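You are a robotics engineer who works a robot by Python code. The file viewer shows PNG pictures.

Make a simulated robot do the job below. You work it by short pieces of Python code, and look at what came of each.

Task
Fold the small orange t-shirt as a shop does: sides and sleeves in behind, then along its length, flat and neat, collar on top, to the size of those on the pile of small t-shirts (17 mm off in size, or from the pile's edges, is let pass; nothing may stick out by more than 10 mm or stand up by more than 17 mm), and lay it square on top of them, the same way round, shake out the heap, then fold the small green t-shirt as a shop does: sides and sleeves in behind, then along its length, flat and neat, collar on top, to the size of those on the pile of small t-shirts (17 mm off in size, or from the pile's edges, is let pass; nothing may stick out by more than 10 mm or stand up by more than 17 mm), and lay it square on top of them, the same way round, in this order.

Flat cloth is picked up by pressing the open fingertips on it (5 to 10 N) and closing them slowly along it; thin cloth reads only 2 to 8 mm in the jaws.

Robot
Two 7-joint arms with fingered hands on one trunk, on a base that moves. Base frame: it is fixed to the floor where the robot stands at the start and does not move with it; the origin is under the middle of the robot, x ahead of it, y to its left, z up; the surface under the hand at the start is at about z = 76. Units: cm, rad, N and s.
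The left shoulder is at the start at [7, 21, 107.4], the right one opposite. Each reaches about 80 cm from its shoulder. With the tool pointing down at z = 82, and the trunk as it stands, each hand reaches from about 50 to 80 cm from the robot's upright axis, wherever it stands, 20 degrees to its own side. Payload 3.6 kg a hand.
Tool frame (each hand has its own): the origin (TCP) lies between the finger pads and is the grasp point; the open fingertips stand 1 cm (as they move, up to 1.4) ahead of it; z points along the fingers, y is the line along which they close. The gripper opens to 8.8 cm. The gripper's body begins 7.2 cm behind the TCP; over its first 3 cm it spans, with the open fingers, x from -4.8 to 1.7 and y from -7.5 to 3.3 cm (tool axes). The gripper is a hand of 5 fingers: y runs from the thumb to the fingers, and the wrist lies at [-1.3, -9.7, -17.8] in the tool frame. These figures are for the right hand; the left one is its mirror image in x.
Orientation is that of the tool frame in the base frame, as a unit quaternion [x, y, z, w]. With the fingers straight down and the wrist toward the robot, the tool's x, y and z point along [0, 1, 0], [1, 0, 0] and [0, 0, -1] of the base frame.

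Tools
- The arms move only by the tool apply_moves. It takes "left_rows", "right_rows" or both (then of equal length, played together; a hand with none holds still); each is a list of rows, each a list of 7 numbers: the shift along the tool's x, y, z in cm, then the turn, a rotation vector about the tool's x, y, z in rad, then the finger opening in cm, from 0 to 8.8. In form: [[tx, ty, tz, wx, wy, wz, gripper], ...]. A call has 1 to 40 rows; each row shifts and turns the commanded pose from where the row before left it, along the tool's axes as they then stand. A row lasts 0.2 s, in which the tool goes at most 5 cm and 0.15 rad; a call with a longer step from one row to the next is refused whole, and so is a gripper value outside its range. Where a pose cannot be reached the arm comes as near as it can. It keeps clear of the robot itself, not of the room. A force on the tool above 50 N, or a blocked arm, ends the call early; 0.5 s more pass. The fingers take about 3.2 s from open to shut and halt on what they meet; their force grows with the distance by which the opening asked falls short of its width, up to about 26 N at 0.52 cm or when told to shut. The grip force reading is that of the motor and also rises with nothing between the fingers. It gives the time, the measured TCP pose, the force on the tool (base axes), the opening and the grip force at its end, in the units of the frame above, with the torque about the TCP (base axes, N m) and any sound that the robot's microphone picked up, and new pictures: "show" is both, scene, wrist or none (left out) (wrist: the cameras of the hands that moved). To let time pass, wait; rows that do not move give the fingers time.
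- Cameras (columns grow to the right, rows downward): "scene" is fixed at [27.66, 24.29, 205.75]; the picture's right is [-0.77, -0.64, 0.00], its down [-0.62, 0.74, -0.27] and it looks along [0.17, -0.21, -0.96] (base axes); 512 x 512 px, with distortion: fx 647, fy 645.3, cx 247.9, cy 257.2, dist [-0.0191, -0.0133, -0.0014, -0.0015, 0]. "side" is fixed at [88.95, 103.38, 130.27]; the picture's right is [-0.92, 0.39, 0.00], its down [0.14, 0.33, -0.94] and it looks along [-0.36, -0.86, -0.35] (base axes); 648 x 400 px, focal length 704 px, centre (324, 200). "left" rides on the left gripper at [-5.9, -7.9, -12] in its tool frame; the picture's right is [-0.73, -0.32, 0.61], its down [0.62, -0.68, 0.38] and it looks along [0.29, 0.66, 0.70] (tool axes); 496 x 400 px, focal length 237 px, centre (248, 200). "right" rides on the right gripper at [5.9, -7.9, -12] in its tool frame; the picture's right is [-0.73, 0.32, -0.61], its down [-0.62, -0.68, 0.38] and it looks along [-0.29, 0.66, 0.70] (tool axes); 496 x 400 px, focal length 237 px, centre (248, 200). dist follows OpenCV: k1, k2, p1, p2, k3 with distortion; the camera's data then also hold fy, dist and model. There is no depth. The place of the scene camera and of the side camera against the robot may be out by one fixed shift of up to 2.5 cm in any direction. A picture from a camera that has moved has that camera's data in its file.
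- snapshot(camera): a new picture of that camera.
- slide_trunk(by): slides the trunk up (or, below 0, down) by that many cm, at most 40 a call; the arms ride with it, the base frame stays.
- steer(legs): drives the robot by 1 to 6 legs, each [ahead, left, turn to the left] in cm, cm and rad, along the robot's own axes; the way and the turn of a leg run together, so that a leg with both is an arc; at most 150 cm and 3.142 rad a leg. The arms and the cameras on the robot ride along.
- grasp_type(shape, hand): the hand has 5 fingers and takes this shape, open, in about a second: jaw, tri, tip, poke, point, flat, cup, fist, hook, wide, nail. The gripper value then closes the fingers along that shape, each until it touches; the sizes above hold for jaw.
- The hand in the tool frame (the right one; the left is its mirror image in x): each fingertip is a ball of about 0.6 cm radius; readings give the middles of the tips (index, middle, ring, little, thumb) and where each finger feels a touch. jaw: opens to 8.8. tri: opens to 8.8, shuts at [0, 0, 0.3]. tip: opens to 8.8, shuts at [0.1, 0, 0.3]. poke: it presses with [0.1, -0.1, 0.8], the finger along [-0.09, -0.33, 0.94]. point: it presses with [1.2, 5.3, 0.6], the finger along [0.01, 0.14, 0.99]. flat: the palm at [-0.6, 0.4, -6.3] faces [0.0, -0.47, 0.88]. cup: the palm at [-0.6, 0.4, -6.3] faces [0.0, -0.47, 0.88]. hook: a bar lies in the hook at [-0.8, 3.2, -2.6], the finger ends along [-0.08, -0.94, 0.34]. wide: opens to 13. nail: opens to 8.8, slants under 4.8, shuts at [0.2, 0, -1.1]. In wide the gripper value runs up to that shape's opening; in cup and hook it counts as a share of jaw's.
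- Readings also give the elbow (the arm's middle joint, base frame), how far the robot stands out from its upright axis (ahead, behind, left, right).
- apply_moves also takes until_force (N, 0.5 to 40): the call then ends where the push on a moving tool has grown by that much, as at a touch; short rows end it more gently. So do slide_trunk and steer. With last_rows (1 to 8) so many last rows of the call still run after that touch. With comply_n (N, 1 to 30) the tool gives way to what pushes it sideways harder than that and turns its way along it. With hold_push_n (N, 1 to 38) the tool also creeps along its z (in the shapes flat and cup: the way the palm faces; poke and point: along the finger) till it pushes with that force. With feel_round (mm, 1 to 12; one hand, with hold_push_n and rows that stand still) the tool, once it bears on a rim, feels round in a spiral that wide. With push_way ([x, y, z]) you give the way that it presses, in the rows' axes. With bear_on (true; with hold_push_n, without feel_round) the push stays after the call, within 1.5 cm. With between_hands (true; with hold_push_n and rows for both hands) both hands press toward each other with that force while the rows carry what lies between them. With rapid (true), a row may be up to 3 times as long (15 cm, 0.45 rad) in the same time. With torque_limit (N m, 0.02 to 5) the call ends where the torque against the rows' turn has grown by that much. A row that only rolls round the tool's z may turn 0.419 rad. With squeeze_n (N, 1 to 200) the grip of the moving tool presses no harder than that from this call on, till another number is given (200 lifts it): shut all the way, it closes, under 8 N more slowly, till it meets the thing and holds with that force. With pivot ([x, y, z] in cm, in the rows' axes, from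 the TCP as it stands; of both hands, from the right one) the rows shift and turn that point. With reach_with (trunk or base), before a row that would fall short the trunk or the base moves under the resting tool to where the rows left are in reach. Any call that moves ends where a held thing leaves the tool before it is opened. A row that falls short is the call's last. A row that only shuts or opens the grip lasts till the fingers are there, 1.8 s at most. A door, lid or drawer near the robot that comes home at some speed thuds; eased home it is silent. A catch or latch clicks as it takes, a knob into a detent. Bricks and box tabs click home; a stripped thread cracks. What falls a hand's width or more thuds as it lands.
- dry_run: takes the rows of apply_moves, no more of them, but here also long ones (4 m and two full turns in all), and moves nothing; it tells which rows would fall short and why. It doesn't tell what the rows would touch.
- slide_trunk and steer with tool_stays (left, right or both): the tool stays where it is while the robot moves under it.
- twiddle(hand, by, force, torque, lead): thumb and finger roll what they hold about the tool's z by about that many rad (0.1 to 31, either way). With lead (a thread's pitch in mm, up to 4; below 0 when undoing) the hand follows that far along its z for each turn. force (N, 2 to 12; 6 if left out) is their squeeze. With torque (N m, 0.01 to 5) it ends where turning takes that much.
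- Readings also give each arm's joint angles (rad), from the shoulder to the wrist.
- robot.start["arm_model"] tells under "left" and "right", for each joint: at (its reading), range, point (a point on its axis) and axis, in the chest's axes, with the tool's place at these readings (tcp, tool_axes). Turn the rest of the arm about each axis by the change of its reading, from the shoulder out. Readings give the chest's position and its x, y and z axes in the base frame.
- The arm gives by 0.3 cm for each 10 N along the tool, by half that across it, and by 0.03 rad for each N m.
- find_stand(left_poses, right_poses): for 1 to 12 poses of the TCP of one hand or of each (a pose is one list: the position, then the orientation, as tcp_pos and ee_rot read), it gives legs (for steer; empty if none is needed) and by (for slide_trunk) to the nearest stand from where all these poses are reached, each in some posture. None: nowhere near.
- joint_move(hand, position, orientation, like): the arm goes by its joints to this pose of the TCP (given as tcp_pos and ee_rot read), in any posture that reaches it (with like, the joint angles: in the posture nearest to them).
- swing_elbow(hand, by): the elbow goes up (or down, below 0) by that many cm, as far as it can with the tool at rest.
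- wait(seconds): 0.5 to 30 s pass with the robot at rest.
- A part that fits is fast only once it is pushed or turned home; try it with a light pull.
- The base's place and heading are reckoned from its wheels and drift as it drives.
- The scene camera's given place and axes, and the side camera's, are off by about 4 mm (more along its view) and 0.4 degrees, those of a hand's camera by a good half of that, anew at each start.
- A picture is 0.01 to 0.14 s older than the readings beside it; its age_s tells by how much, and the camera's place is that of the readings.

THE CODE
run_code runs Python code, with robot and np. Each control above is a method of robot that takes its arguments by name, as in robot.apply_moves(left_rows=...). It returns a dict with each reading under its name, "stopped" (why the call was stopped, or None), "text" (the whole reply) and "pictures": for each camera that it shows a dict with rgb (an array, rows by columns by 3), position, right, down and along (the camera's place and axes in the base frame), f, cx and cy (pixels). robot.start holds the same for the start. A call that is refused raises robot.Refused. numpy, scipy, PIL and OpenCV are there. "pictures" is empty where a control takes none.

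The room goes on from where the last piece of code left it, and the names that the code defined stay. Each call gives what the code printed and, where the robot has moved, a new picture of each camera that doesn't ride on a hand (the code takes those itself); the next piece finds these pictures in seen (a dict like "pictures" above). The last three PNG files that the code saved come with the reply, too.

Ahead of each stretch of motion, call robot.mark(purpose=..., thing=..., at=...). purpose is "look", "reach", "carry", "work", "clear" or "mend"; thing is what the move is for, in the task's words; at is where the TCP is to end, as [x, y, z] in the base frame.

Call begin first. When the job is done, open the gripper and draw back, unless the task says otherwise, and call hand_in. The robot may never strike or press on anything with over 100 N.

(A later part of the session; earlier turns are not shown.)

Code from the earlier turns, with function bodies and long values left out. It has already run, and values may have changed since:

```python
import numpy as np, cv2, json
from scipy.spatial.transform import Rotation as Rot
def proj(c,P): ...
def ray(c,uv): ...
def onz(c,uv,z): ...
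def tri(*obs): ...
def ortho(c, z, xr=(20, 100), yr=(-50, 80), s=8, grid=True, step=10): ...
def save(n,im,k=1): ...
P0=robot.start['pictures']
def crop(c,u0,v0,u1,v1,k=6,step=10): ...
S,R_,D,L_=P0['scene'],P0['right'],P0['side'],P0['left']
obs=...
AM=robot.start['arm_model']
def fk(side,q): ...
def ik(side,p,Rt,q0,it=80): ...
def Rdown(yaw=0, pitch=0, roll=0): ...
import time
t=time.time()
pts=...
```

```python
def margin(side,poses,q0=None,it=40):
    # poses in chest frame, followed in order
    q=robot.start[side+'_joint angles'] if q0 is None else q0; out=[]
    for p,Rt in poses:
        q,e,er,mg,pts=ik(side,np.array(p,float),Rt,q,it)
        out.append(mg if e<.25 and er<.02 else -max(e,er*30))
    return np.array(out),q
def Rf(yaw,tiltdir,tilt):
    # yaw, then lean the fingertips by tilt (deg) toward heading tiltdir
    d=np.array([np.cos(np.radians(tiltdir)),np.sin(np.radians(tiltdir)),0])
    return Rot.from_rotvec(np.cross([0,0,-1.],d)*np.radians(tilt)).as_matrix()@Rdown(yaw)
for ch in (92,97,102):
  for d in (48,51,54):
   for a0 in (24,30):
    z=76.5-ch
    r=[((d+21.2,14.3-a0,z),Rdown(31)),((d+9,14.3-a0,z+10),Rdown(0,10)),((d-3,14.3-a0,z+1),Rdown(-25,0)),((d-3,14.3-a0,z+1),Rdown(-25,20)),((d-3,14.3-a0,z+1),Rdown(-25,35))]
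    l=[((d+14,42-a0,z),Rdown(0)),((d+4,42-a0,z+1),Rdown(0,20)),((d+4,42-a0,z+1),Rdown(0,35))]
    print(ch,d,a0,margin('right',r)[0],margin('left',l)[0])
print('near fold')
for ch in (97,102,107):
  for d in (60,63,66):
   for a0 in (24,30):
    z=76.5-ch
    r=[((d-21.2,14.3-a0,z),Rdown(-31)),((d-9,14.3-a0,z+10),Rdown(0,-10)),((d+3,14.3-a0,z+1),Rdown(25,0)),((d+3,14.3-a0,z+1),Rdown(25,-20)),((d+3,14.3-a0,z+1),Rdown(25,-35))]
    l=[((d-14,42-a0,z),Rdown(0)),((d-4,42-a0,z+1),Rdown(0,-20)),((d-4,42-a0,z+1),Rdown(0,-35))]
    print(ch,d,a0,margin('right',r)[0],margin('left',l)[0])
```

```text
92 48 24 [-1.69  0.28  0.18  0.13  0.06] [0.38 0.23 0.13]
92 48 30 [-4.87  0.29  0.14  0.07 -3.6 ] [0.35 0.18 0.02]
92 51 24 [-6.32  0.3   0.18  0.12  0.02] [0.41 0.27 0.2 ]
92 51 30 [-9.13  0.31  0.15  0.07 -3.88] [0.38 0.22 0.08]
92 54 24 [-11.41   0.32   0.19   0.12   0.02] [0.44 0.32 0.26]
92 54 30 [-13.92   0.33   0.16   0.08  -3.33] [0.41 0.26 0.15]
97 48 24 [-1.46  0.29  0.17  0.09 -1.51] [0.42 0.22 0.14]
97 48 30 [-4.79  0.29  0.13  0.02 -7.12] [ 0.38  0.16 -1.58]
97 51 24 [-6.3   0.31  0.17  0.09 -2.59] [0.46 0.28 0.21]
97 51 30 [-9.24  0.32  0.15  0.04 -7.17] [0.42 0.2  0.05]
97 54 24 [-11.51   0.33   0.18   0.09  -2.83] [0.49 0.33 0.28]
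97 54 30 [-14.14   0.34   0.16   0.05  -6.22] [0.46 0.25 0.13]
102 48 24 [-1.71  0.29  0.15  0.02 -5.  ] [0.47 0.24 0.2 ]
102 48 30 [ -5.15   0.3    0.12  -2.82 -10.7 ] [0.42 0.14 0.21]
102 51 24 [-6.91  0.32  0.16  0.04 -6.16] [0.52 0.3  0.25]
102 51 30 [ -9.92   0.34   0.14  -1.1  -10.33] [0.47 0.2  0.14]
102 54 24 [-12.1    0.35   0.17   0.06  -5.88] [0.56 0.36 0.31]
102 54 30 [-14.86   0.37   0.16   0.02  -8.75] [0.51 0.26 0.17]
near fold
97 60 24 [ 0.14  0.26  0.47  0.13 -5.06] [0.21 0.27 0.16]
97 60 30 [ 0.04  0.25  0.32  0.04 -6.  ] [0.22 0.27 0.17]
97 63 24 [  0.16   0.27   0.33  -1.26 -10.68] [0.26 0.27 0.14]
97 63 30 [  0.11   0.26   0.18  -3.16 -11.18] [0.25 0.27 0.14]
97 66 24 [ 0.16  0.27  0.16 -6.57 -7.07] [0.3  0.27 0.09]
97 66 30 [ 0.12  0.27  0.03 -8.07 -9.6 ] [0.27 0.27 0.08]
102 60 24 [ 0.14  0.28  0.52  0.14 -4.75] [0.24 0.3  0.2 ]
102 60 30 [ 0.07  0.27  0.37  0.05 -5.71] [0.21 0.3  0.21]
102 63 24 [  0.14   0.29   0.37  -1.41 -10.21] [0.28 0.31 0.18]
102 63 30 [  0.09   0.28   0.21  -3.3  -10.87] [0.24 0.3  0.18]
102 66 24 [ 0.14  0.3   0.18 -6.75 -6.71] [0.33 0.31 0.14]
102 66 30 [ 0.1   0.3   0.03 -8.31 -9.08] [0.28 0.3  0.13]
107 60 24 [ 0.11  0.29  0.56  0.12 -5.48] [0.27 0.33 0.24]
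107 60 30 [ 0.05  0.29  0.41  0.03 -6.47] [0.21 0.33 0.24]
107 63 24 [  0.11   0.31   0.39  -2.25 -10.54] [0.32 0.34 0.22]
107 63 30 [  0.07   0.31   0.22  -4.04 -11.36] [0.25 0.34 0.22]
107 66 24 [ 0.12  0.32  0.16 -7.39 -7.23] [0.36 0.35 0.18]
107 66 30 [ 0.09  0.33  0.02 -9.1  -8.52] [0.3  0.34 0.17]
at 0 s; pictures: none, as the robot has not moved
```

```python
for side,sg in (('right',-1),('left',1)):
  for yaw in (-90,-60,-30,0,15,30,60,90):
    for p in ((70,sg*10,-22),(55,sg*5,-22)):
        q=robot.start[side+'_joint angles']
        for yy in np.linspace(0,yaw,5):
            q,e,er,mg,pts=ik(side,np.array(p,float),Rdown(yy),q,40)
        print(side,yaw,p,q,'%.2f %.3f %.2f'%(e,er,mg),pts[3])
```

```text
right -90 (70, -10, -22) [ 1.53 -0.31 -2.52  0.05 -1.22  1.39 -1.24] 1.50 0.314 0.02 [ 35.28 -10.05  -3.56]
right -90 (55, -5, -22) [ 2.01 -0.25 -2.55  1.13 -0.95  1.39 -0.64] 2.46 0.098 0.02 [ 34.3 -11.9  10.3]
right -60 (70, -10, -22) [ 1.55 -0.24 -2.18  0.19 -1.63  1.39 -1.59] 0.29 0.006 0.02 [ 35.94 -11.49  -2.15]
right -60 (55, -5, -22) [ 2.03 -0.06 -2.38  1.44 -1.41  1.33 -0.79] 0.00 0.000 0.09 [ 34.95 -17.24  11.81]
right -30 (70, -10, -22) [ 1.67  0.13 -2.    0.9  -1.89  1.16 -1.7 ] 0.00 0.000 0.25 [ 37.45 -22.49   2.05]
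right -30 (55, -5, -22) [ 1.98  0.18 -2.23  1.68 -1.84  1.23 -1.06] 0.00 0.000 0.18 [ 35.5  -24.18  10.63]
right 0 (70, -10, -22) [ 1.61  0.32 -1.81  1.05 -1.93  0.94 -2.21] 0.00 0.000 0.47 [ 36.77 -27.98   0.56]
right 0 (55, -5, -22) [ 1.81  0.44 -2.01  1.81 -2.12  1.12 -1.56] 0.00 0.000 0.30 [ 35.06 -31.77   5.81]
right 15 (70, -10, -22) [ 1.63  0.35 -1.87  1.03 -1.71  0.79 -2.58] 0.00 0.000 0.42 [ 36.52 -28.93   1.06]
right 15 (55, -5, -22) [ 1.71  0.54 -1.88  1.82 -2.14  1.02 -1.9 ] 0.00 0.000 0.40 [ 34.29 -34.56   3.05]
right 30 (70, -10, -22) [ 1.55  0.37 -1.69  0.96 -1.57  0.81 -2.98] 0.28 0.068 0.02 [ 36.37 -29.49  -0.96]
right 30 (55, -5, -22) [ 1.68  0.6  -1.85  1.79 -2.02  0.87 -2.26] 0.00 0.000 0.55 [ 33.61 -36.02   2.24]
right 60 (70, -10, -22) [ 1.37  0.27 -1.15  0.7  -1.57  1.11 -2.98] 3.49 0.902 0.02 [ 36.62 -26.81  -4.85]
right 60 (55, -5, -22) [ 1.57  0.63 -1.7   1.65 -1.57  0.8  -2.98] 0.81 0.192 0.02 [ 33.23 -36.83  -0.4 ]
right 90 (70, -10, -22) [ 1.38  0.15 -0.88  0.41 -1.56  1.39 -2.98] 6.91 1.562 0.02 [ 37.21 -23.39  -3.96]
right 90 (55, -5, -22) [ 1.17  0.44 -1.03  1.37 -1.57  1.35 -2.98] 3.62 0.941 0.02 [ 33.93 -31.86  -9.69]
left -90 (70, 10, -22) [ 1.5  -0.03 -1.82  0.05  2.48 -1.39 -1.62] 4.42 0.086 0.02 [37.17 17.07 -2.85]
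left -90 (55, 5, -22) [ 1.48  0.54 -1.57  1.36  2.   -1.06 -0.89] 0.00 0.000 0.36 [34.49 34.15 -2.28]
left -60 (70, 10, -22) [ 1.47  0.17 -1.42  0.42  1.91 -1.11 -0.93] 0.00 0.000 0.31 [37.34 23.33 -2.66]
left -60 (55, 5, -22) [ 1.49  0.64 -1.59  1.63  1.54 -0.86 -0.07] 0.00 0.000 0.55 [33.05 36.85 -2.14]
left -30 (70, 10, -22) [ 1.47  0.37 -1.52  0.95  1.45 -0.88  0.07] 0.00 0.000 0.53 [36.26 29.34 -2.74]
left -30 (55, 5, -22) [ 1.57  0.62 -1.71  1.79  1.08 -0.95  0.83] 0.00 0.000 0.46 [33.39 36.42 -0.29]
left 0 (70, 10, -22) [ 1.55  0.33 -1.69  1.05  1.12 -1.    0.9 ] 0.00 0.000 0.42 [36.67 28.2  -0.89]
left 0 (55, 5, -22) [ 1.8   0.45 -1.99  1.81  1.01 -1.13  1.57] 0.00 0.000 0.29 [35.03 31.91  5.45]
left 15 (70, 10, -22) [ 1.62  0.25 -1.84  1.01  1.14 -1.08  1.21] 0.00 0.000 0.33 [37.15 25.9   0.74]
left 15 (55, 5, -22) [ 1.91  0.32 -2.12  1.77  1.13 -1.19  1.86] 0.00 0.000 0.23 [35.48 28.17  8.5 ]
left 30 (70, 10, -22) [ 1.67  0.14 -1.99  0.9   1.24 -1.17  1.45] 0.00 0.000 0.25 [37.45 22.53  1.98]
left 30 (55, 5, -22) [ 1.98  0.18 -2.22  1.69  1.3  -1.23  2.08] 0.00 0.000 0.18 [35.5  24.22 10.6 ]
left 60 (70, 10, -22) [ 1.55 -0.24 -2.18  0.19  1.51 -1.39  1.55] 0.26 0.006 0.03 [35.96 11.42 -2.14]
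left 60 (55, 5, -22) [ 2.03 -0.06 -2.38  1.45  1.73 -1.32  2.35] 0.00 0.000 0.09 [34.96 17.23 11.85]
left 90 (70, 10, -22) [ 1.52 -0.31 -2.52  0.05  1.92 -1.39  1.9 ] 1.53 0.311 0.02 [35.28  9.93 -3.6 ]
left 90 (55, 5, -22) [ 2.01 -0.25 -2.55  1.13  2.19 -1.39  2.5 ] 2.38 0.095 0.02 [34.32 11.88 10.36]
at 0 s; pictures: none, as the robot has not moved
```

```python
QB=np.array([1.55,0.45,-1.7,1.5,1.1,-1.0,1.0])
for ch in (97,107):
  for yaw,pit in ((90,0),(90,30),(90,-30),(70,0)):
      print('right, chest',ch,'yaw',yaw,'pitch',pit)
      for y in (-40,-25,-10,5,20):
        row=''
        for x in range(25,76,5):
            q=ik('right',np.array([x,y,76.5-ch]),Rdown(45,0),QB,15)[0]
            q,e,er,mg,pts=ik('right',np.array([x,y,76.5-ch]),Rdown(yaw,pit),q,45)
            row+=' %4.2f'%mg if e<.3 and er<.02 else '   - '
        print('%4d'%y,row)
print('    ',''.join('%5d'%x for x in range(25,76,5)))
```

```text
right, chest 97 yaw 90 pitch 0
 -40  0.22 0.21 0.18 0.03 0.06 0.03   -    -    -    -    - 
 -25    -  0.15 0.31 0.30 0.28 0.24 0.19 0.09   -    -    - 
 -10    -  0.02 0.21 0.41 0.43 0.38 0.32 0.24 0.06   -    - 
   5  0.06 0.21 0.37 0.54 0.50 0.44 0.38 0.29   -    -    - 
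  20  0.36 0.40 0.43 0.42 0.38 0.30 0.14   -    -    -    - 
right, chest 97 yaw 90 pitch 30
 -40    -    -    -    -    -    -    -    -    -    -    - 
 -25  0.24 0.25 0.16 0.19 0.15 0.09 0.02   -    -    -    - 
 -10    -  0.12 0.29 0.48 0.43 0.34 0.26 0.16   -    -    - 
   5    -  0.14 0.31 0.50 0.71 0.59 0.44 0.32   -    -    - 
  20  0.31 0.44 0.60 0.64 0.61 0.52 0.38 0.08   -    -    - 
right, chest 97 yaw 90 pitch -30
 -40  0.10 0.25   -  0.02 0.09 0.11 0.11 0.05   -    -    - 
 -25    -  0.03 0.16 0.18 0.20 0.20 0.18 0.14 0.02   -    - 
 -10    -  0.11 0.29 0.29 0.27 0.25 0.22 0.16   -    -    - 
   5  0.34 0.37 0.35 0.32 0.29 0.25 0.17   -    -    -    - 
  20  0.03 0.06 0.06 0.04   -    -    -    -    -    -    - 
right, chest 97 yaw 70 pitch 0
 -40  0.30 0.30 0.27 0.22 0.22 0.20 0.16 0.04   -    -    - 
 -25    -  0.04 0.20 0.38 0.44 0.40 0.35 0.29 0.20   -    - 
 -10    -    -  0.08 0.27 0.47 0.52 0.47 0.41 0.33   -    - 
   5    -  0.11 0.26 0.44 0.54 0.54 0.51 0.46 0.37   -    - 
  20  0.28 0.36 0.41 0.42 0.40 0.36 0.26   -    -    -    - 
right, chest 107 yaw 90 pitch 0
 -40  0.34 0.31 0.27 0.23 0.19 0.12 0.02   -    -    -    - 
 -25  0.11 0.25 0.42 0.48 0.41 0.33 0.26 0.15   -    -    - 
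 -10    -  0.13 0.31 0.50 0.59 0.49 0.40 0.30   -    -    - 
   5  0.16 0.30 0.47 0.65 0.65 0.57 0.46 0.34   -    -    - 
  20  0.38 0.41 0.42 0.40 0.36 0.26   -    -    -    -    - 
right, chest 107 yaw 90 pitch 30
 -40  0.02 0.02   -    -    -    -    -    -    -    -    - 
 -25  0.17 0.11 0.28 0.21 0.16 0.10   -    -    -    -    - 
 -10  0.17 0.31 0.47 0.59 0.46 0.35 0.26 0.13   -    -    - 
   5  0.19 0.33 0.49 0.51 0.56 0.61 0.44 0.29   -    -    - 
  20  0.49 0.61 0.61 0.55 0.49 0.45 0.27   -    -    -    - 
right, chest 107 yaw 90 pitch -30
 -40  0.17 0.26 0.20 0.22 0.23 0.24 0.22 0.15   -    -    - 
 -25    -  0.10 0.25 0.27 0.28 0.28 0.27 0.23 0.06   -    - 
 -10  0.03 0.18 0.30 0.31 0.31 0.31 0.28 0.23   -    -    - 
   5  0.34 0.34 0.34 0.33 0.32 0.29 0.24   -    -    -    - 
  20  0.02 0.05 0.05 0.03   -    -    -    -    -    -    - 
right, chest 107 yaw 70 pitch 0
 -40  0.42 0.52 0.50 0.46 0.39 0.30 0.23 0.05   -    -    - 
 -25  0.02 0.15 0.30 0.47 0.64 0.56 0.47 0.37 0.24   -    - 
 -10    -  0.02 0.19 0.37 0.56 0.68 0.62 0.52 0.41   -    - 
   5  0.09 0.21 0.36 0.52 0.65 0.67 0.64 0.57 0.29   -    - 
  20  0.31 0.37 0.41 0.41 0.39 0.33 0.21   -    -    -    - 
        25   30   35   40   45   50   55   60   65   70   75
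at 0 s; pictures: none, as the robot has not moved
```

```python
save('a.png',crop(S,260,240,512,512,4))
for nm,uv in {'legfoot':(330,327),'legtop':(372,283),'tablecorner':(393,266),'farcorner':(238,72)}.items():
    print(nm,[onz(S,uv,z) for z in (0,30,72,75.5)])
save('b.png',ortho(S,22,(-40,60),(-50,50),8))
# column in the side picture
for uv in [(513,380),(520,200),(545,200),(640,200),(600,390),(462,120),(530,175)]:
    o,d=ray(D,uv); print(uv,[o+d*(y-o[1])/d[1] for y in (15,8,0,-8)])
print('table edge',onz(S,(393,266),75.5),onz(S,(58,511),75.5),onz(L_,(142,392),75.5),onz(S,(238,72),75.5),onz(S,(0,220),75.5))
```

```text
legfoot [array([ 29.53, -19.19,   0.  ]), array([ 29.26, -12.85,  30.  ]), array([28.87, -3.97, 72.  ]), array([28.84, -3.23, 75.5 ])]
legtop [array([ 27.87, -39.48,   0.  ]), array([ 27.84, -30.19,  30.  ]), array([ 27.8 , -17.17,  72.  ]), array([ 27.79, -16.08,  75.5 ])]
tablecorner [array([ 25.99, -48.55,   0.  ]), array([ 26.24, -37.93,  30.  ]), array([ 26.58, -23.06,  72.  ]), array([ 26.61, -21.82,  75.5 ])]
farcorner [array([111.81, -71.36,   0.  ]), array([ 99.54, -57.41,  30.  ]), array([ 82.36, -37.89,  72.  ]), array([ 80.93, -36.26,  75.5 ])]
(513, 380) [array([13.48, 15.  , 52.46]), array([ 7.5,  8. , 46.3]), array([ 0.67,  0.  , 39.25]), array([-6.16, -8.  , 32.21])]
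(520, 200) [array([16.25, 15.  , 88.71]), array([10.49,  8.  , 85.42]), array([ 3.91,  0.  , 81.66]), array([-2.67, -8.  , 77.9 ])]
(545, 200) [array([10.98, 15.  , 87.94]), array([ 4.81,  8.  , 84.58]), array([-2.25,  0.  , 80.75]), array([-9.31, -8.  , 76.92])]
(640, 200) [array([-10.95,  15.  ,  84.71]), array([-18.86,   8.  ,  81.1 ]), array([-27.9 ,   0.  ,  76.97]), array([-36.94,  -8.  ,  72.85])]
(600, 390) [array([-8.83, 15.  , 43.98]), array([-16.58,   8.  ,  37.14]), array([-25.43,   0.  ,  29.33]), array([-34.28,  -8.  ,  21.52])]
(462, 120) [array([ 28.82,  15.  , 103.61]), array([ 24.06,   8.  , 101.5 ]), array([18.62,  0.  , 99.09]), array([13.18, -8.  , 96.68])]
(530, 175) [array([14.74, 15.  , 92.91]), array([ 8.86,  8.  , 89.95]), array([ 2.14,  0.  , 86.56]), array([-4.58, -8.  , 83.18])]
table edge [ 26.61 -21.82  75.5 ] [46.7  57.53 75.5 ] [53.09 82.89 75.5 ] [ 80.93 -36.26  75.5 ] [96.96 23.5  75.5 ]
at 0 s; pictures: a.png, b.png
```

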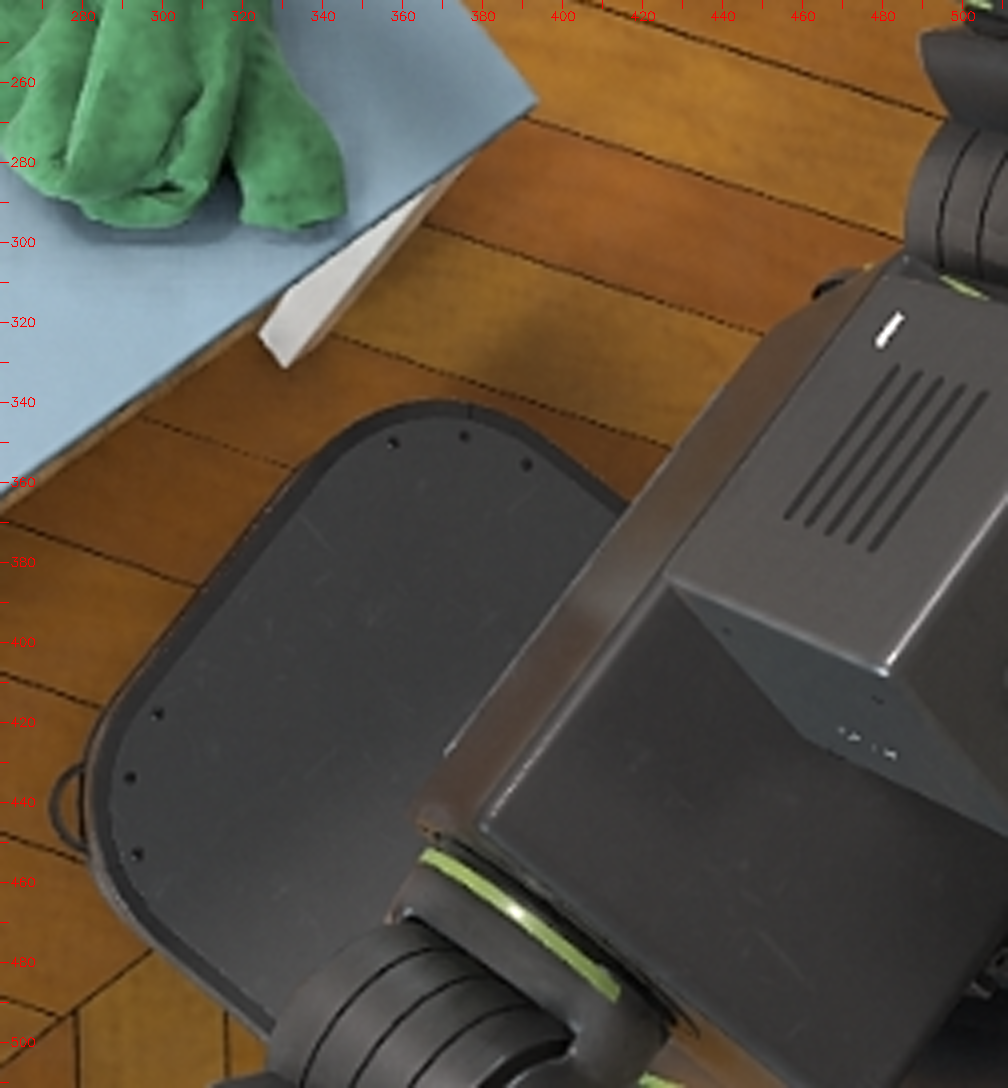

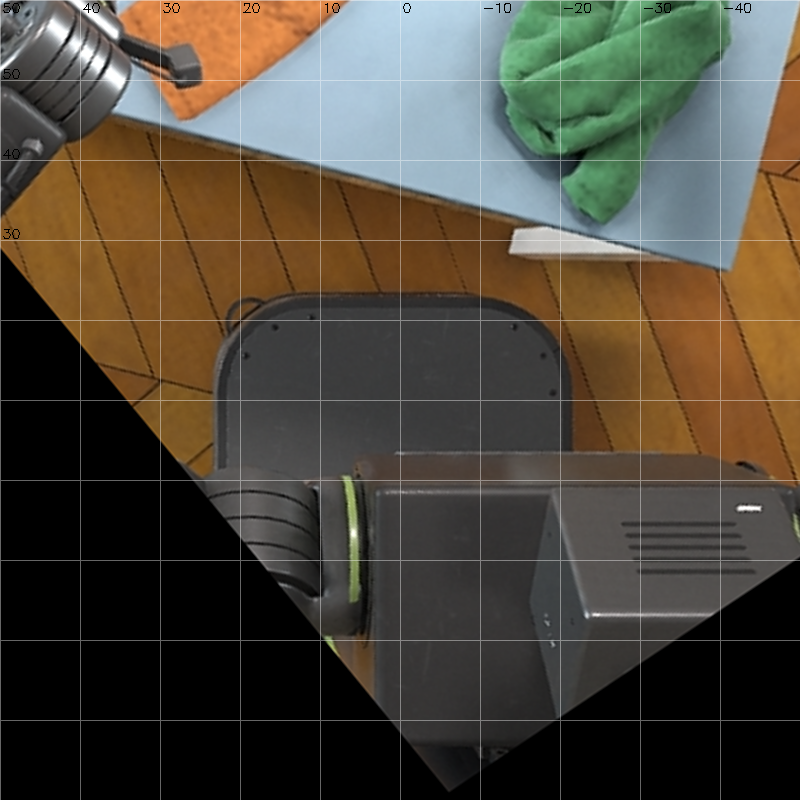

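```python
from scipy.interpolate import PchipInterpolator, CubicSpline
from scipy.spatial.transform import Slerp
ST=dict(robot.start)
def upd(r,show=True):
    global ST
    ST.update({k:v for k,v in r.items() if v is not None or k=='stopped'})
    if show:
        print('t=%.1f stopped=%s base=%s chest=%s'%(ST['clock'],r.get('stopped'),ST['robot x, y, heading'],ST['chest position']))
        for s in ('left','right'):
            print(' ',s,ST[s+'_tcp_pos'],'F',ST[s+'_force'],'w',ST[s+'_width'],'gf',ST[s+'_finger_force'],'q',np.array(ST[s+'_joint angles']))
    return r
def cur(s): return np.array(ST[s+'_tcp_pos'],float),Rot.from_quat(ST[s+'_ee_rot']).as_matrix()
GR={'left':8.8,'right':8.8}
def torows(s,poses,start=None):
    p,Rm=cur(s) if start is None else start; rows=[]
    for q,Q,g in poses:
        rows.append([float(x) for x in np.r_[Rm.T@(q-p),Rot.from_matrix(Rm.T@Q).as_rotvec(),np.clip(g,0,8.8)]]); p,Rm=q,Q
    return rows
def plan(wps,v=3.5,w=0.125,nmin=2,ease=.6,starts=None):
    # wps: {side:[(p,R,grip),...]} with the same number of waypoints; gives dense poses
    K=len(next(iter(wps.values()))); full={}
    for s in wps:
        st=(starts[s] if starts else cur(s))
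        full[s]=[(st[0],st[1],GR[s])]+[(np.array(p,float),Q,g) for p,Q,g in wps[s]]
    dur=[max(max(np.linalg.norm(f[i+1][0]-f[i][0])/v,Rot.from_matrix(f[i][1].T@f[i+1][1]).magnitude()/w,abs(f[i+1][2]-f[i][2])/.55,1e-2) for f in full.values()) for i in range(K)]
    T=np.r_[0,np.cumsum(dur)]; n=max(nmin,int(np.ceil(T[-1]))+(2 if ease else 0))
    while True:
        e=min(.5,3/n); u=np.arange(1,n+1)/n; um=u-.5/n
        sp=np.clip(np.minimum(um,1-um)/e,0,1)*ease+(1-ease); tt=np.minimum(np.cumsum(sp)/sp.sum()*T[-1],T[-1])
        out={}
        for s,f in full.items():
            P=PchipInterpolator(T,np.array([x[0] for x in f]))(tt)
            Q=Slerp(T,Rot.from_matrix([x[1] for x in f]))(tt).as_matrix()
            G=np.interp(tt,T,[x[2] for x in f]); out[s]=list(zip(P,Q,G))
        ok=True
        for s in out:
            r=np.array(torows(s,out[s],full[s][0][:2]))
            if np.linalg.norm(r[:,:3],axis=1).max()>min(4.9,v*1.45) or np.linalg.norm(r[:,3:6],axis=1).max()>.148: ok=False
        if ok: return out
        n+=1
def chestframe(p,Q,base=None,ch=None):
    x,y,h=ST['robot x, y, heading'] if base is None else base
    Rz=Rot.from_euler('z',h).as_matrix(); c=np.array([x,y,ST['chest position'][2] if ch is None else ch])+Rz@np.array([.48,.18,0])
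    return Rz.T@(p-c),Rz.T@Q
def check(out,base=None,ch=None,q0=None,pr=True):
    res={}
    for s in out:
        m,q=margin(s,[chestframe(p,Q,base,ch) for p,Q,g in out[s]],ST[s+'_joint angles'] if q0 is None else q0[s],25)
        res[s]=(m,q)
        if pr: print(s,len(m),'min margin %.2f at %d'%(m.min(),m.argmin()),'end q',q)
    return res
def dry(out):
    r=robot.dry_run(**{s+'_rows':torows(s,out[s][:40]) for s in out}); print(r['text'][:700]); return r
def run(out,show='none',**kw):
    rows={s:torows(s,out[s]) for s in out}; n=len(next(iter(rows.values())))
    for i in range(0,n,40):
        r=robot.apply_moves(**{s+'_rows':rows[s][i:i+40] for s in rows},show=show if i+40>=n else 'none',**kw)
        upd(r,i+40>=n or bool(r['stopped']))
        if r['stopped']: print(r['text'][:600]); break
    for s in out: GR[s]=float(out[s][-1][2])
    return r
def legto(x,y,h):
    x0,y0,h0=ST['robot x, y, heading']; th=h-h0
    d=Rot.from_euler('z',-h0).as_matrix()[:2,:2]@np.array([x-x0,y-y0])
    if abs(th)>1e-4:
        V=np.array([[np.sin(th),-(1-np.cos(th))],[1-np.cos(th),np.sin(th)]])/th; d=np.linalg.solve(V,d)
    return [float(d[0]),float(d[1]),float(th)]
class Fr:
    def __init__(s,N,ang):
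        s.N=np.array(N,float); s.ang=ang; t=np.radians(ang); s.a=np.array([np.cos(t),np.sin(t)]); s.b=np.array([np.sin(t),-np.cos(t)]); s.h=ang-90
    def P(s,a,b,z): return np.r_[s.N+a*s.a+b*s.b,z]
    def ab(s,p): d=np.array(p[:2])-s.N; return np.array([d@s.a,d@s.b])
    def R(s,yaw=0,pit=0,roll=0): return Rdown(s.h+yaw,pit,roll)
F=Fr((58.15,5.15),64.4)
A=F.P(23,-61,0); hA=np.radians(F.h)
robot.mark(purpose='reach',thing='small orange t-shirt',at=[float(x) for x in F.P(14.3,-21,78.5)])
r=upd(robot.steer(legs=[legto(A[0],A[1],hA)]))
print(A,hA); print(r['text'])
```

```text
t=3.4 stopped=None base=[13.43, 53.6, -0.451] chest=[13.67, 53.24, 107.36]
  left [70.74, 60.59, 100.94] F [-0.4, -0.2, 0.6] w 8.76 gf 0.0 q [ 2.43  1.3  -2.15  2.07  1.44 -1.22  0.78]
  right [56.24, 16.01, 102.59] F [0.1, -0.2, 0.2] w 8.76 gf 0.0 q [ 2.21  0.73 -1.96  1.86 -1.7   1.19 -1.99]
[13.08 52.25  0.  ] -0.44680428851054826
clock: 3.4
left_tcp_pos: [70.74, 60.59, 100.94]
left_ee_rot: [0.848, 0.53, 0.0, -0.001]
left_force: [-0.4, -0.2, 0.6]
left_moment: [0.07, -0.02, 0.02]
left_width: 8.76
left_finger_force: 0.0
left_shape: jaw
left_fingertips: [[-0.48, 4.85, 0.16], [0.96, 5.01, 0.32], [2.29, 4.96, -0.04], [3.62, 4.89, -1.59], [-0.02, -5.01, 0.06]]
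left_joint angles: [2.433, 1.299, -2.154, 2.073, 1.436, -1.216, 0.78]
left_elbow: [48.9, 91.7, 114.4]
right_tcp_pos: [56.24, 16.01, 102.59]
right_ee_rot: [0.848, 0.531, 0.0, 0.0]
right_force: [0.1, -0.2, 0.2]
right_moment: [0.03, 0.03, 0.0]
right_width: 8.76
right_finger_force: 0.0
right_shape: jaw
right_fingertips: [[0.51, 4.87, 0.2], [-0.94, 4.95, 0.31], [-2.31, 4.98, -0.1], [-3.57, 4.72, -1.66], [-0.06, -4.98, 0.06]]
right_joint angles: [2.211, 0.733, -1.963, 1.862, -1.696, 1.192, -1.988]
right_elbow: [20.8, 5.8, 121.2]
trunk travel left (down, up): [-60.9, 33.1]
robot x, y, heading: [13.43, 53.6, -0.451]
stands out: [61.0, 27.0, 57.0, 47.0]
chest position: [13.67, 53.24, 107.36]
chest axes: [[0.8992, -0.4376, -0.0022], [0.4376, 0.8992, 0.0003], [0.0018, -0.0012, 1.0]]
at 3 s; pictures: scene, side
```

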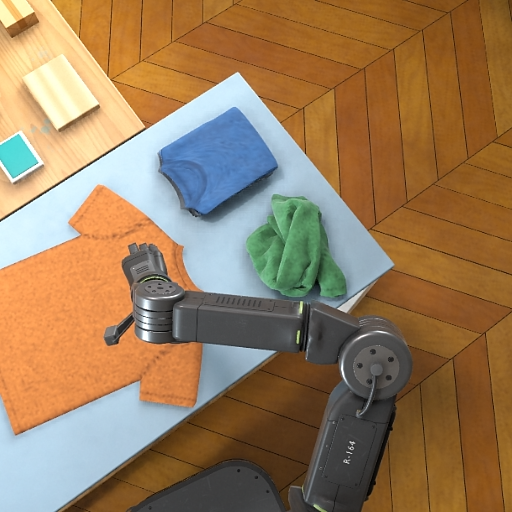

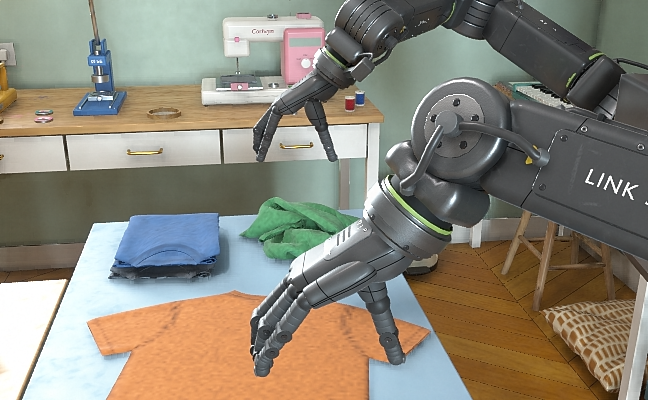

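```python
def snap(n):
    r=robot.snapshot(camera=n); return r['pictures'][n]
def orthoF(c,F,z,ar=(-10,55),br=(-30,30),s=14,step=5,grid=True):
    # picture: up = +b (far), left = +a
    W=int((ar[1]-ar[0])*s);H=int((br[1]-br[0])*s)
    Aa,B=np.meshgrid(ar[1]-(np.arange(W)+.5)/s, br[1]-(np.arange(H)+.5)/s)
    Pw=np.stack([F.N[0]+Aa*F.a[0]+B*F.b[0],F.N[1]+Aa*F.a[1]+B*F.b[1],np.full_like(Aa,z)],-1)
    uv=proj(c,Pw).astype(np.float32)
    im=cv2.remap(np.ascontiguousarray(c['rgb']),uv[...,0],uv[...,1],cv2.INTER_CUBIC)
    if grid:
        o=im.copy()
        for x in range(int(np.ceil(br[0]/step)*step),int(br[1])+1,step):
            r=int((br[1]-x)*s);cv2.line(o,(0,r),(W,r),(255,255,255),1)
            for m in (im,o): cv2.putText(m,str(x),(2,r-2),0,.45,(255,0,0),1)
        for y in range(int(np.ceil(ar[0]/step)*step),int(ar[1])+1,step):
            q=int((ar[1]-y)*s);cv2.line(o,(q,0),(q,H),(255,255,255),1)
            for m in (im,o): cv2.putText(m,str(y),(q+2,12),0,.45,(255,0,0),1)
        im=cv2.addWeighted(im,.7,o,.3,0)
    return im
S1=seen['scene']; cl=snap('left'); cr=snap('right')
save('a.png',orthoF(S1,F,75.8)); save('b.png',orthoF(cl,F,75.8)); save('c.png',orthoF(cr,F,75.8))
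```

```text
at 3 s; pictures: a.png, b.png, c.png
```

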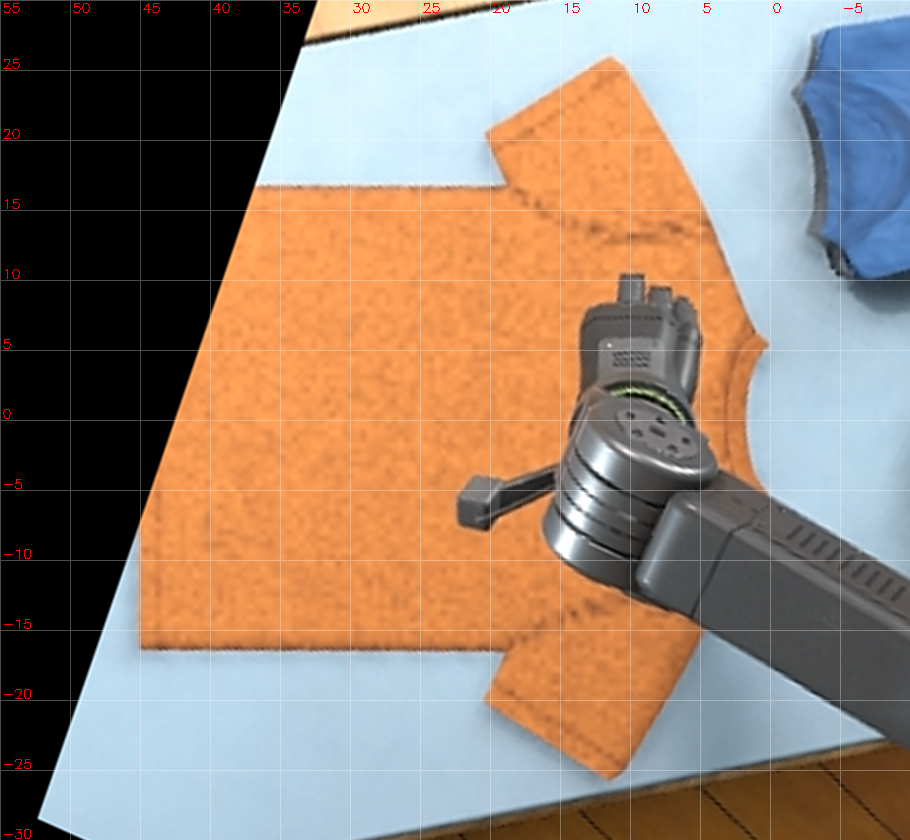

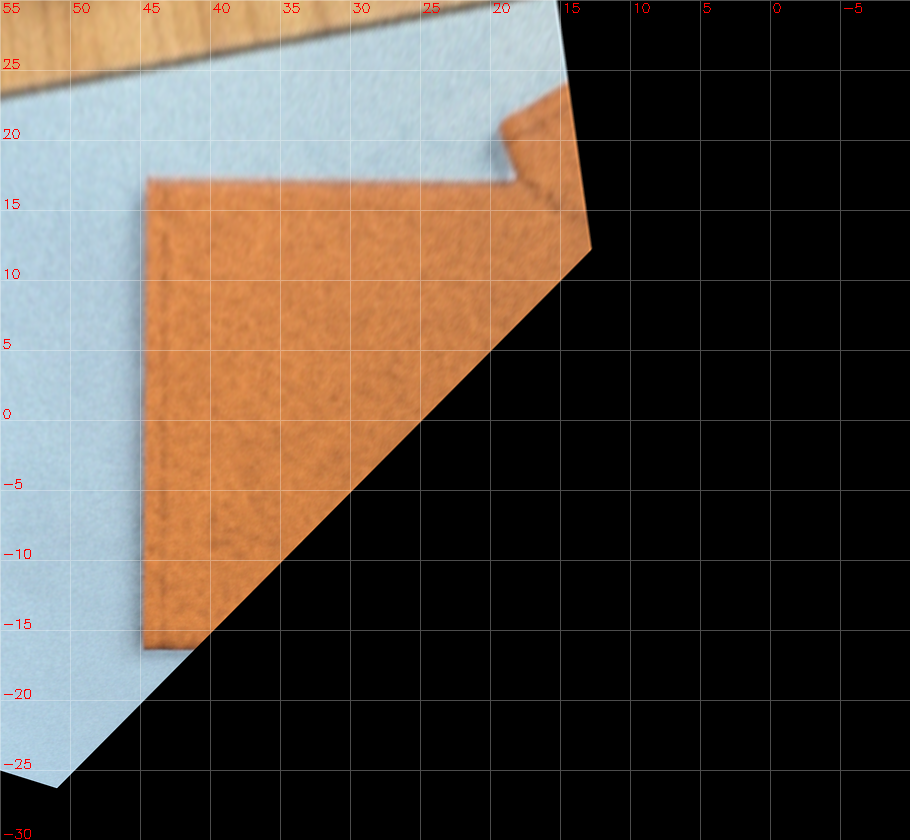

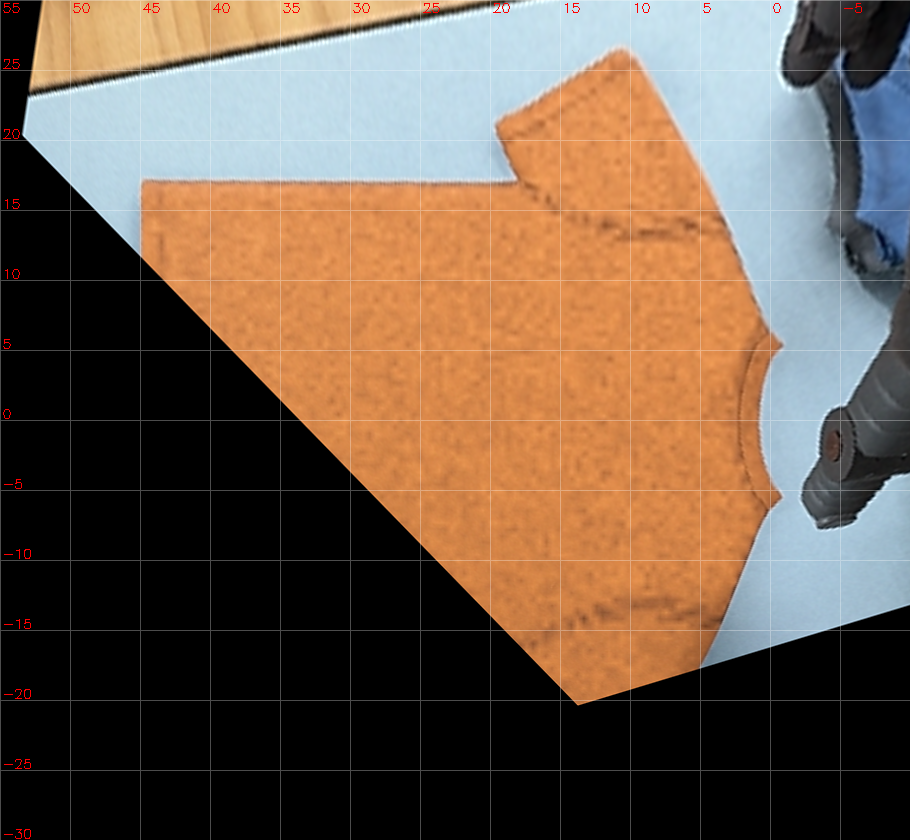

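```python
F0=F
F=Fr(F0.P(-0.4,0.2,0)[:2],64.4)
ZT=75.4
def sidefold(F,sg,cuff,hem,bm,yawc,pit_end,z0=76.9,zend=(77.6,77.4),k=.8,n=8,g=0,stretch=.4,yaw_end=None,bm2=None):
    # sg=-1 near side, +1 far side; cuff, hem: (a,b) of the shut pinches
    W={'right':[],'left':[]}
    ye=-yawc if yaw_end is None else yaw_end
    for i in range(1,n+1):
        th=np.pi*i/n; u=i/n
        for s,(a,b),ze,m in (('right',cuff,zend[0],bm),('left',hem,zend[1],bm if bm2 is None else bm2)):
            r=abs(b)-m; bb=sg*(m+r*np.cos(th)); z=z0+(ze-z0)*u+k*r*np.sin(th)
            if s=='right': Q=Rf(F.h+yawc+(ye-yawc)*u,F.h,sg*pit_end[0]*u)
            else: Q=Rf(F.h,F.h,sg*pit_end[1]*u); a=a+stretch*u
            W[s].append((F.P(a,bb,z),Q,g))
    return W
cuffT=(14.3,-20.8); hemT=(42.0,-14.1)
pre=(F.P(*cuffT,88),F.R(-31))
qb,e,er,mg,_=ik('right',*chestframe(*pre),QB); print(qb,e,mg)
W=sidefold(F,-1,(13.4,-19.3),(42,-12.6),9.0,-31,(18,25))
W['right']=[(F.P(*cuffT,76.8),F.R(-31),3.5)]+W['right']; W['left']=[(F.P(*hemT,76.8),F.R(0),3)]+W['left']
res=check(W,q0={'right':qb,'left':ST['left_joint angles']}); print(res)
```

```text
[ 2.29  0.3  -2.31  2.35  1.31 -1.26  2.5 ] 2.95110562224397e-14 0.15732633240920912
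right 9 min margin 0.07 at 0 end q [ 1.43  0.43 -1.69  1.02  1.7  -0.97  0.06]
left 9 min margin 0.30 at 0 end q [ 1.58  0.64 -1.91  1.46  1.45 -1.1   0.88]
{'right': (array([0.07, 0.12, 0.17, 0.23, 0.3 , 0.37, 0.42, 0.45, 0.44]), array([ 1.43,  0.43, -1.69,  1.02,  1.7 , -0.97,  0.06])), 'left': (array([0.3 , 0.31, 0.3 , 0.31, 0.31, 0.32, 0.32, 0.32, 0.31]), array([ 1.58,  0.64, -1.91,  1.46,  1.45, -1.1 ,  0.88]))}
at 3 s; pictures: none, as the robot has not moved
```

```python
def quat(Q): return [float(x) for x in Rot.from_matrix(Q).as_quat()]
def fl(p): return [float(x) for x in p]
robot.mark(purpose='reach',thing='small orange t-shirt, near sleeve',at=fl(F.P(*cuffT,77)))
try:
    r=upd(robot.joint_move(hand='right',position=fl(pre[0]),orientation=quat(pre[1]),like=fl(qb)))
except robot.Refused as ex: print('refused',ex)
cr=snap('right'); save('a.png',cr['rgb'],2); save('b.png',orthoF(cr,F,75.8))
```

```text
t=8.3 stopped=None base=[13.43, 53.61, -0.452] chest=[13.75, 53.38, 107.34]
  left [70.83, 60.72, 100.87] F [-0.3, -0.1, 0.0] w 8.76 gf 0.0 q [ 2.43  1.3  -2.15  2.07  1.44 -1.22  0.78]
  right [45.62, 26.63, 88.02] F [0.6, 0.3, 0.0] w 8.79 gf 0.0 q [ 2.31  0.28 -2.31  2.35  1.32 -1.25  2.5 ]
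at 8 s; pictures: scene, side, a.png, b.png
```

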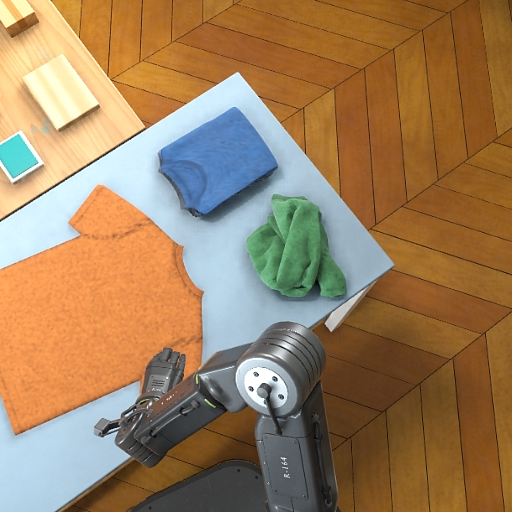

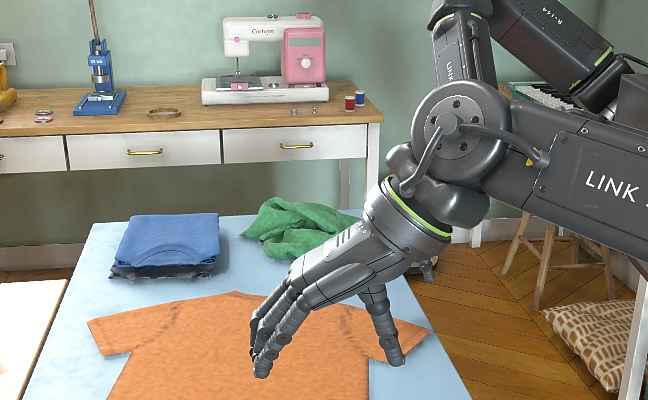

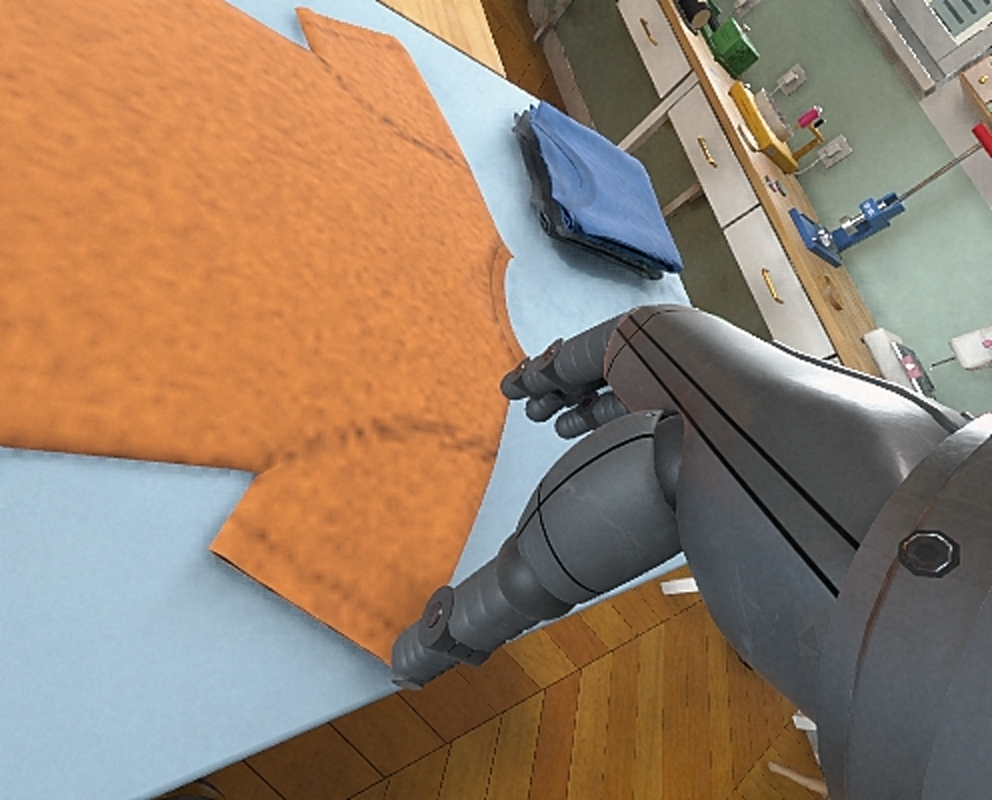

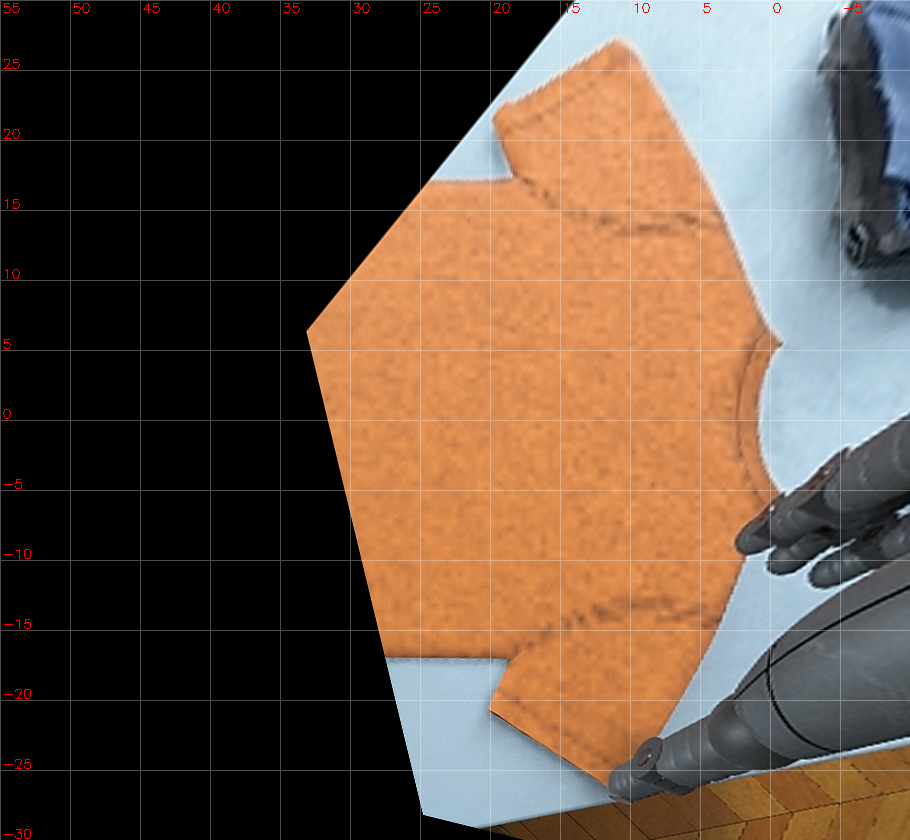

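```python
cuffT=(14.3,-21.0); hemT=(42.0,-14.2)
o=plan({'right':[(F.P(*cuffT,82),F.R(-31),4.5),(F.P(*cuffT,78.6),F.R(-31),3.5)],
        'left':[(F.P(43,-13.5,83),F.R(0),4.2),(F.P(*hemT,78.6),F.R(0),3.0)]})
check(o); d=dry(o)
robot.mark(purpose='reach',thing='small orange t-shirt, near sleeve and hem corner',at=fl(F.P(*cuffT,77)))
if 'short' not in d['text'] or 'no row' in d['text'].lower():
    r=run(o,show='wrist'); print(ST['left_fingertips'],ST['right_fingertips'])
    cl,cr=r['pictures']['left'],r['pictures']['right']
    save('a.png',np.hstack([cl['rgb'],cr['rgb']]),1.5)
```

```text
right 13 min margin 0.09 at 12 end q [ 1.98  0.24 -2.39  2.28  1.03 -1.33  2.67]
left 13 min margin 0.20 at 0 end q [ 1.55  0.94 -1.95  2.2   0.64 -1.16  1.55]
every row is in reach
left fingertips at the last pose, as now bent (base frame): [[67.6, 46.1, 78.5], [68.3, 47.3, 78.4], [68.9, 48.6, 78.7], [69.3, 49.8, 80.3], [58.9, 50.8, 78.6]]
right fingertips at the last pose, as now bent (base frame): [[48.5, 22.8, 78.4], [47.4, 22.0, 78.3], [46.2, 21.2, 78.6], [45.0, 20.6, 80.2], [42.6, 30.8, 78.5]]
t=12.2 stopped=None base=[13.43, 53.61, -0.452] chest=[13.77, 53.33, 107.36]
  left [63.37, 48.7, 78.7] F [0.2, -0.6, 0.0] w 2.94 gf 0.0 q [ 1.74  0.9  -2.16  2.21  0.65 -1.09  1.65]
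  right [45.37, 26.6, 78.62] F [0.0, 0.3, 0.3] w 3.54 gf 0.1 q [ 2.01  0.2  -2.41  2.28  1.04 -1.3   2.7 ]
[[-0.48, 2.13, 0.27], [0.94, 2.09, 0.43], [2.29, 2.26, 0.04], [3.58, 2.29, -0.99], [0.14, -2.08, 0.24]] [[0.49, 2.38, 0.35], [-0.92, 2.39, 0.27], [-2.32, 2.38, 0.02], [-3.55, 2.62, -0.97], [0.09, -2.44, 0.2]]
at 12 s; pictures: scene, side, a.png
```

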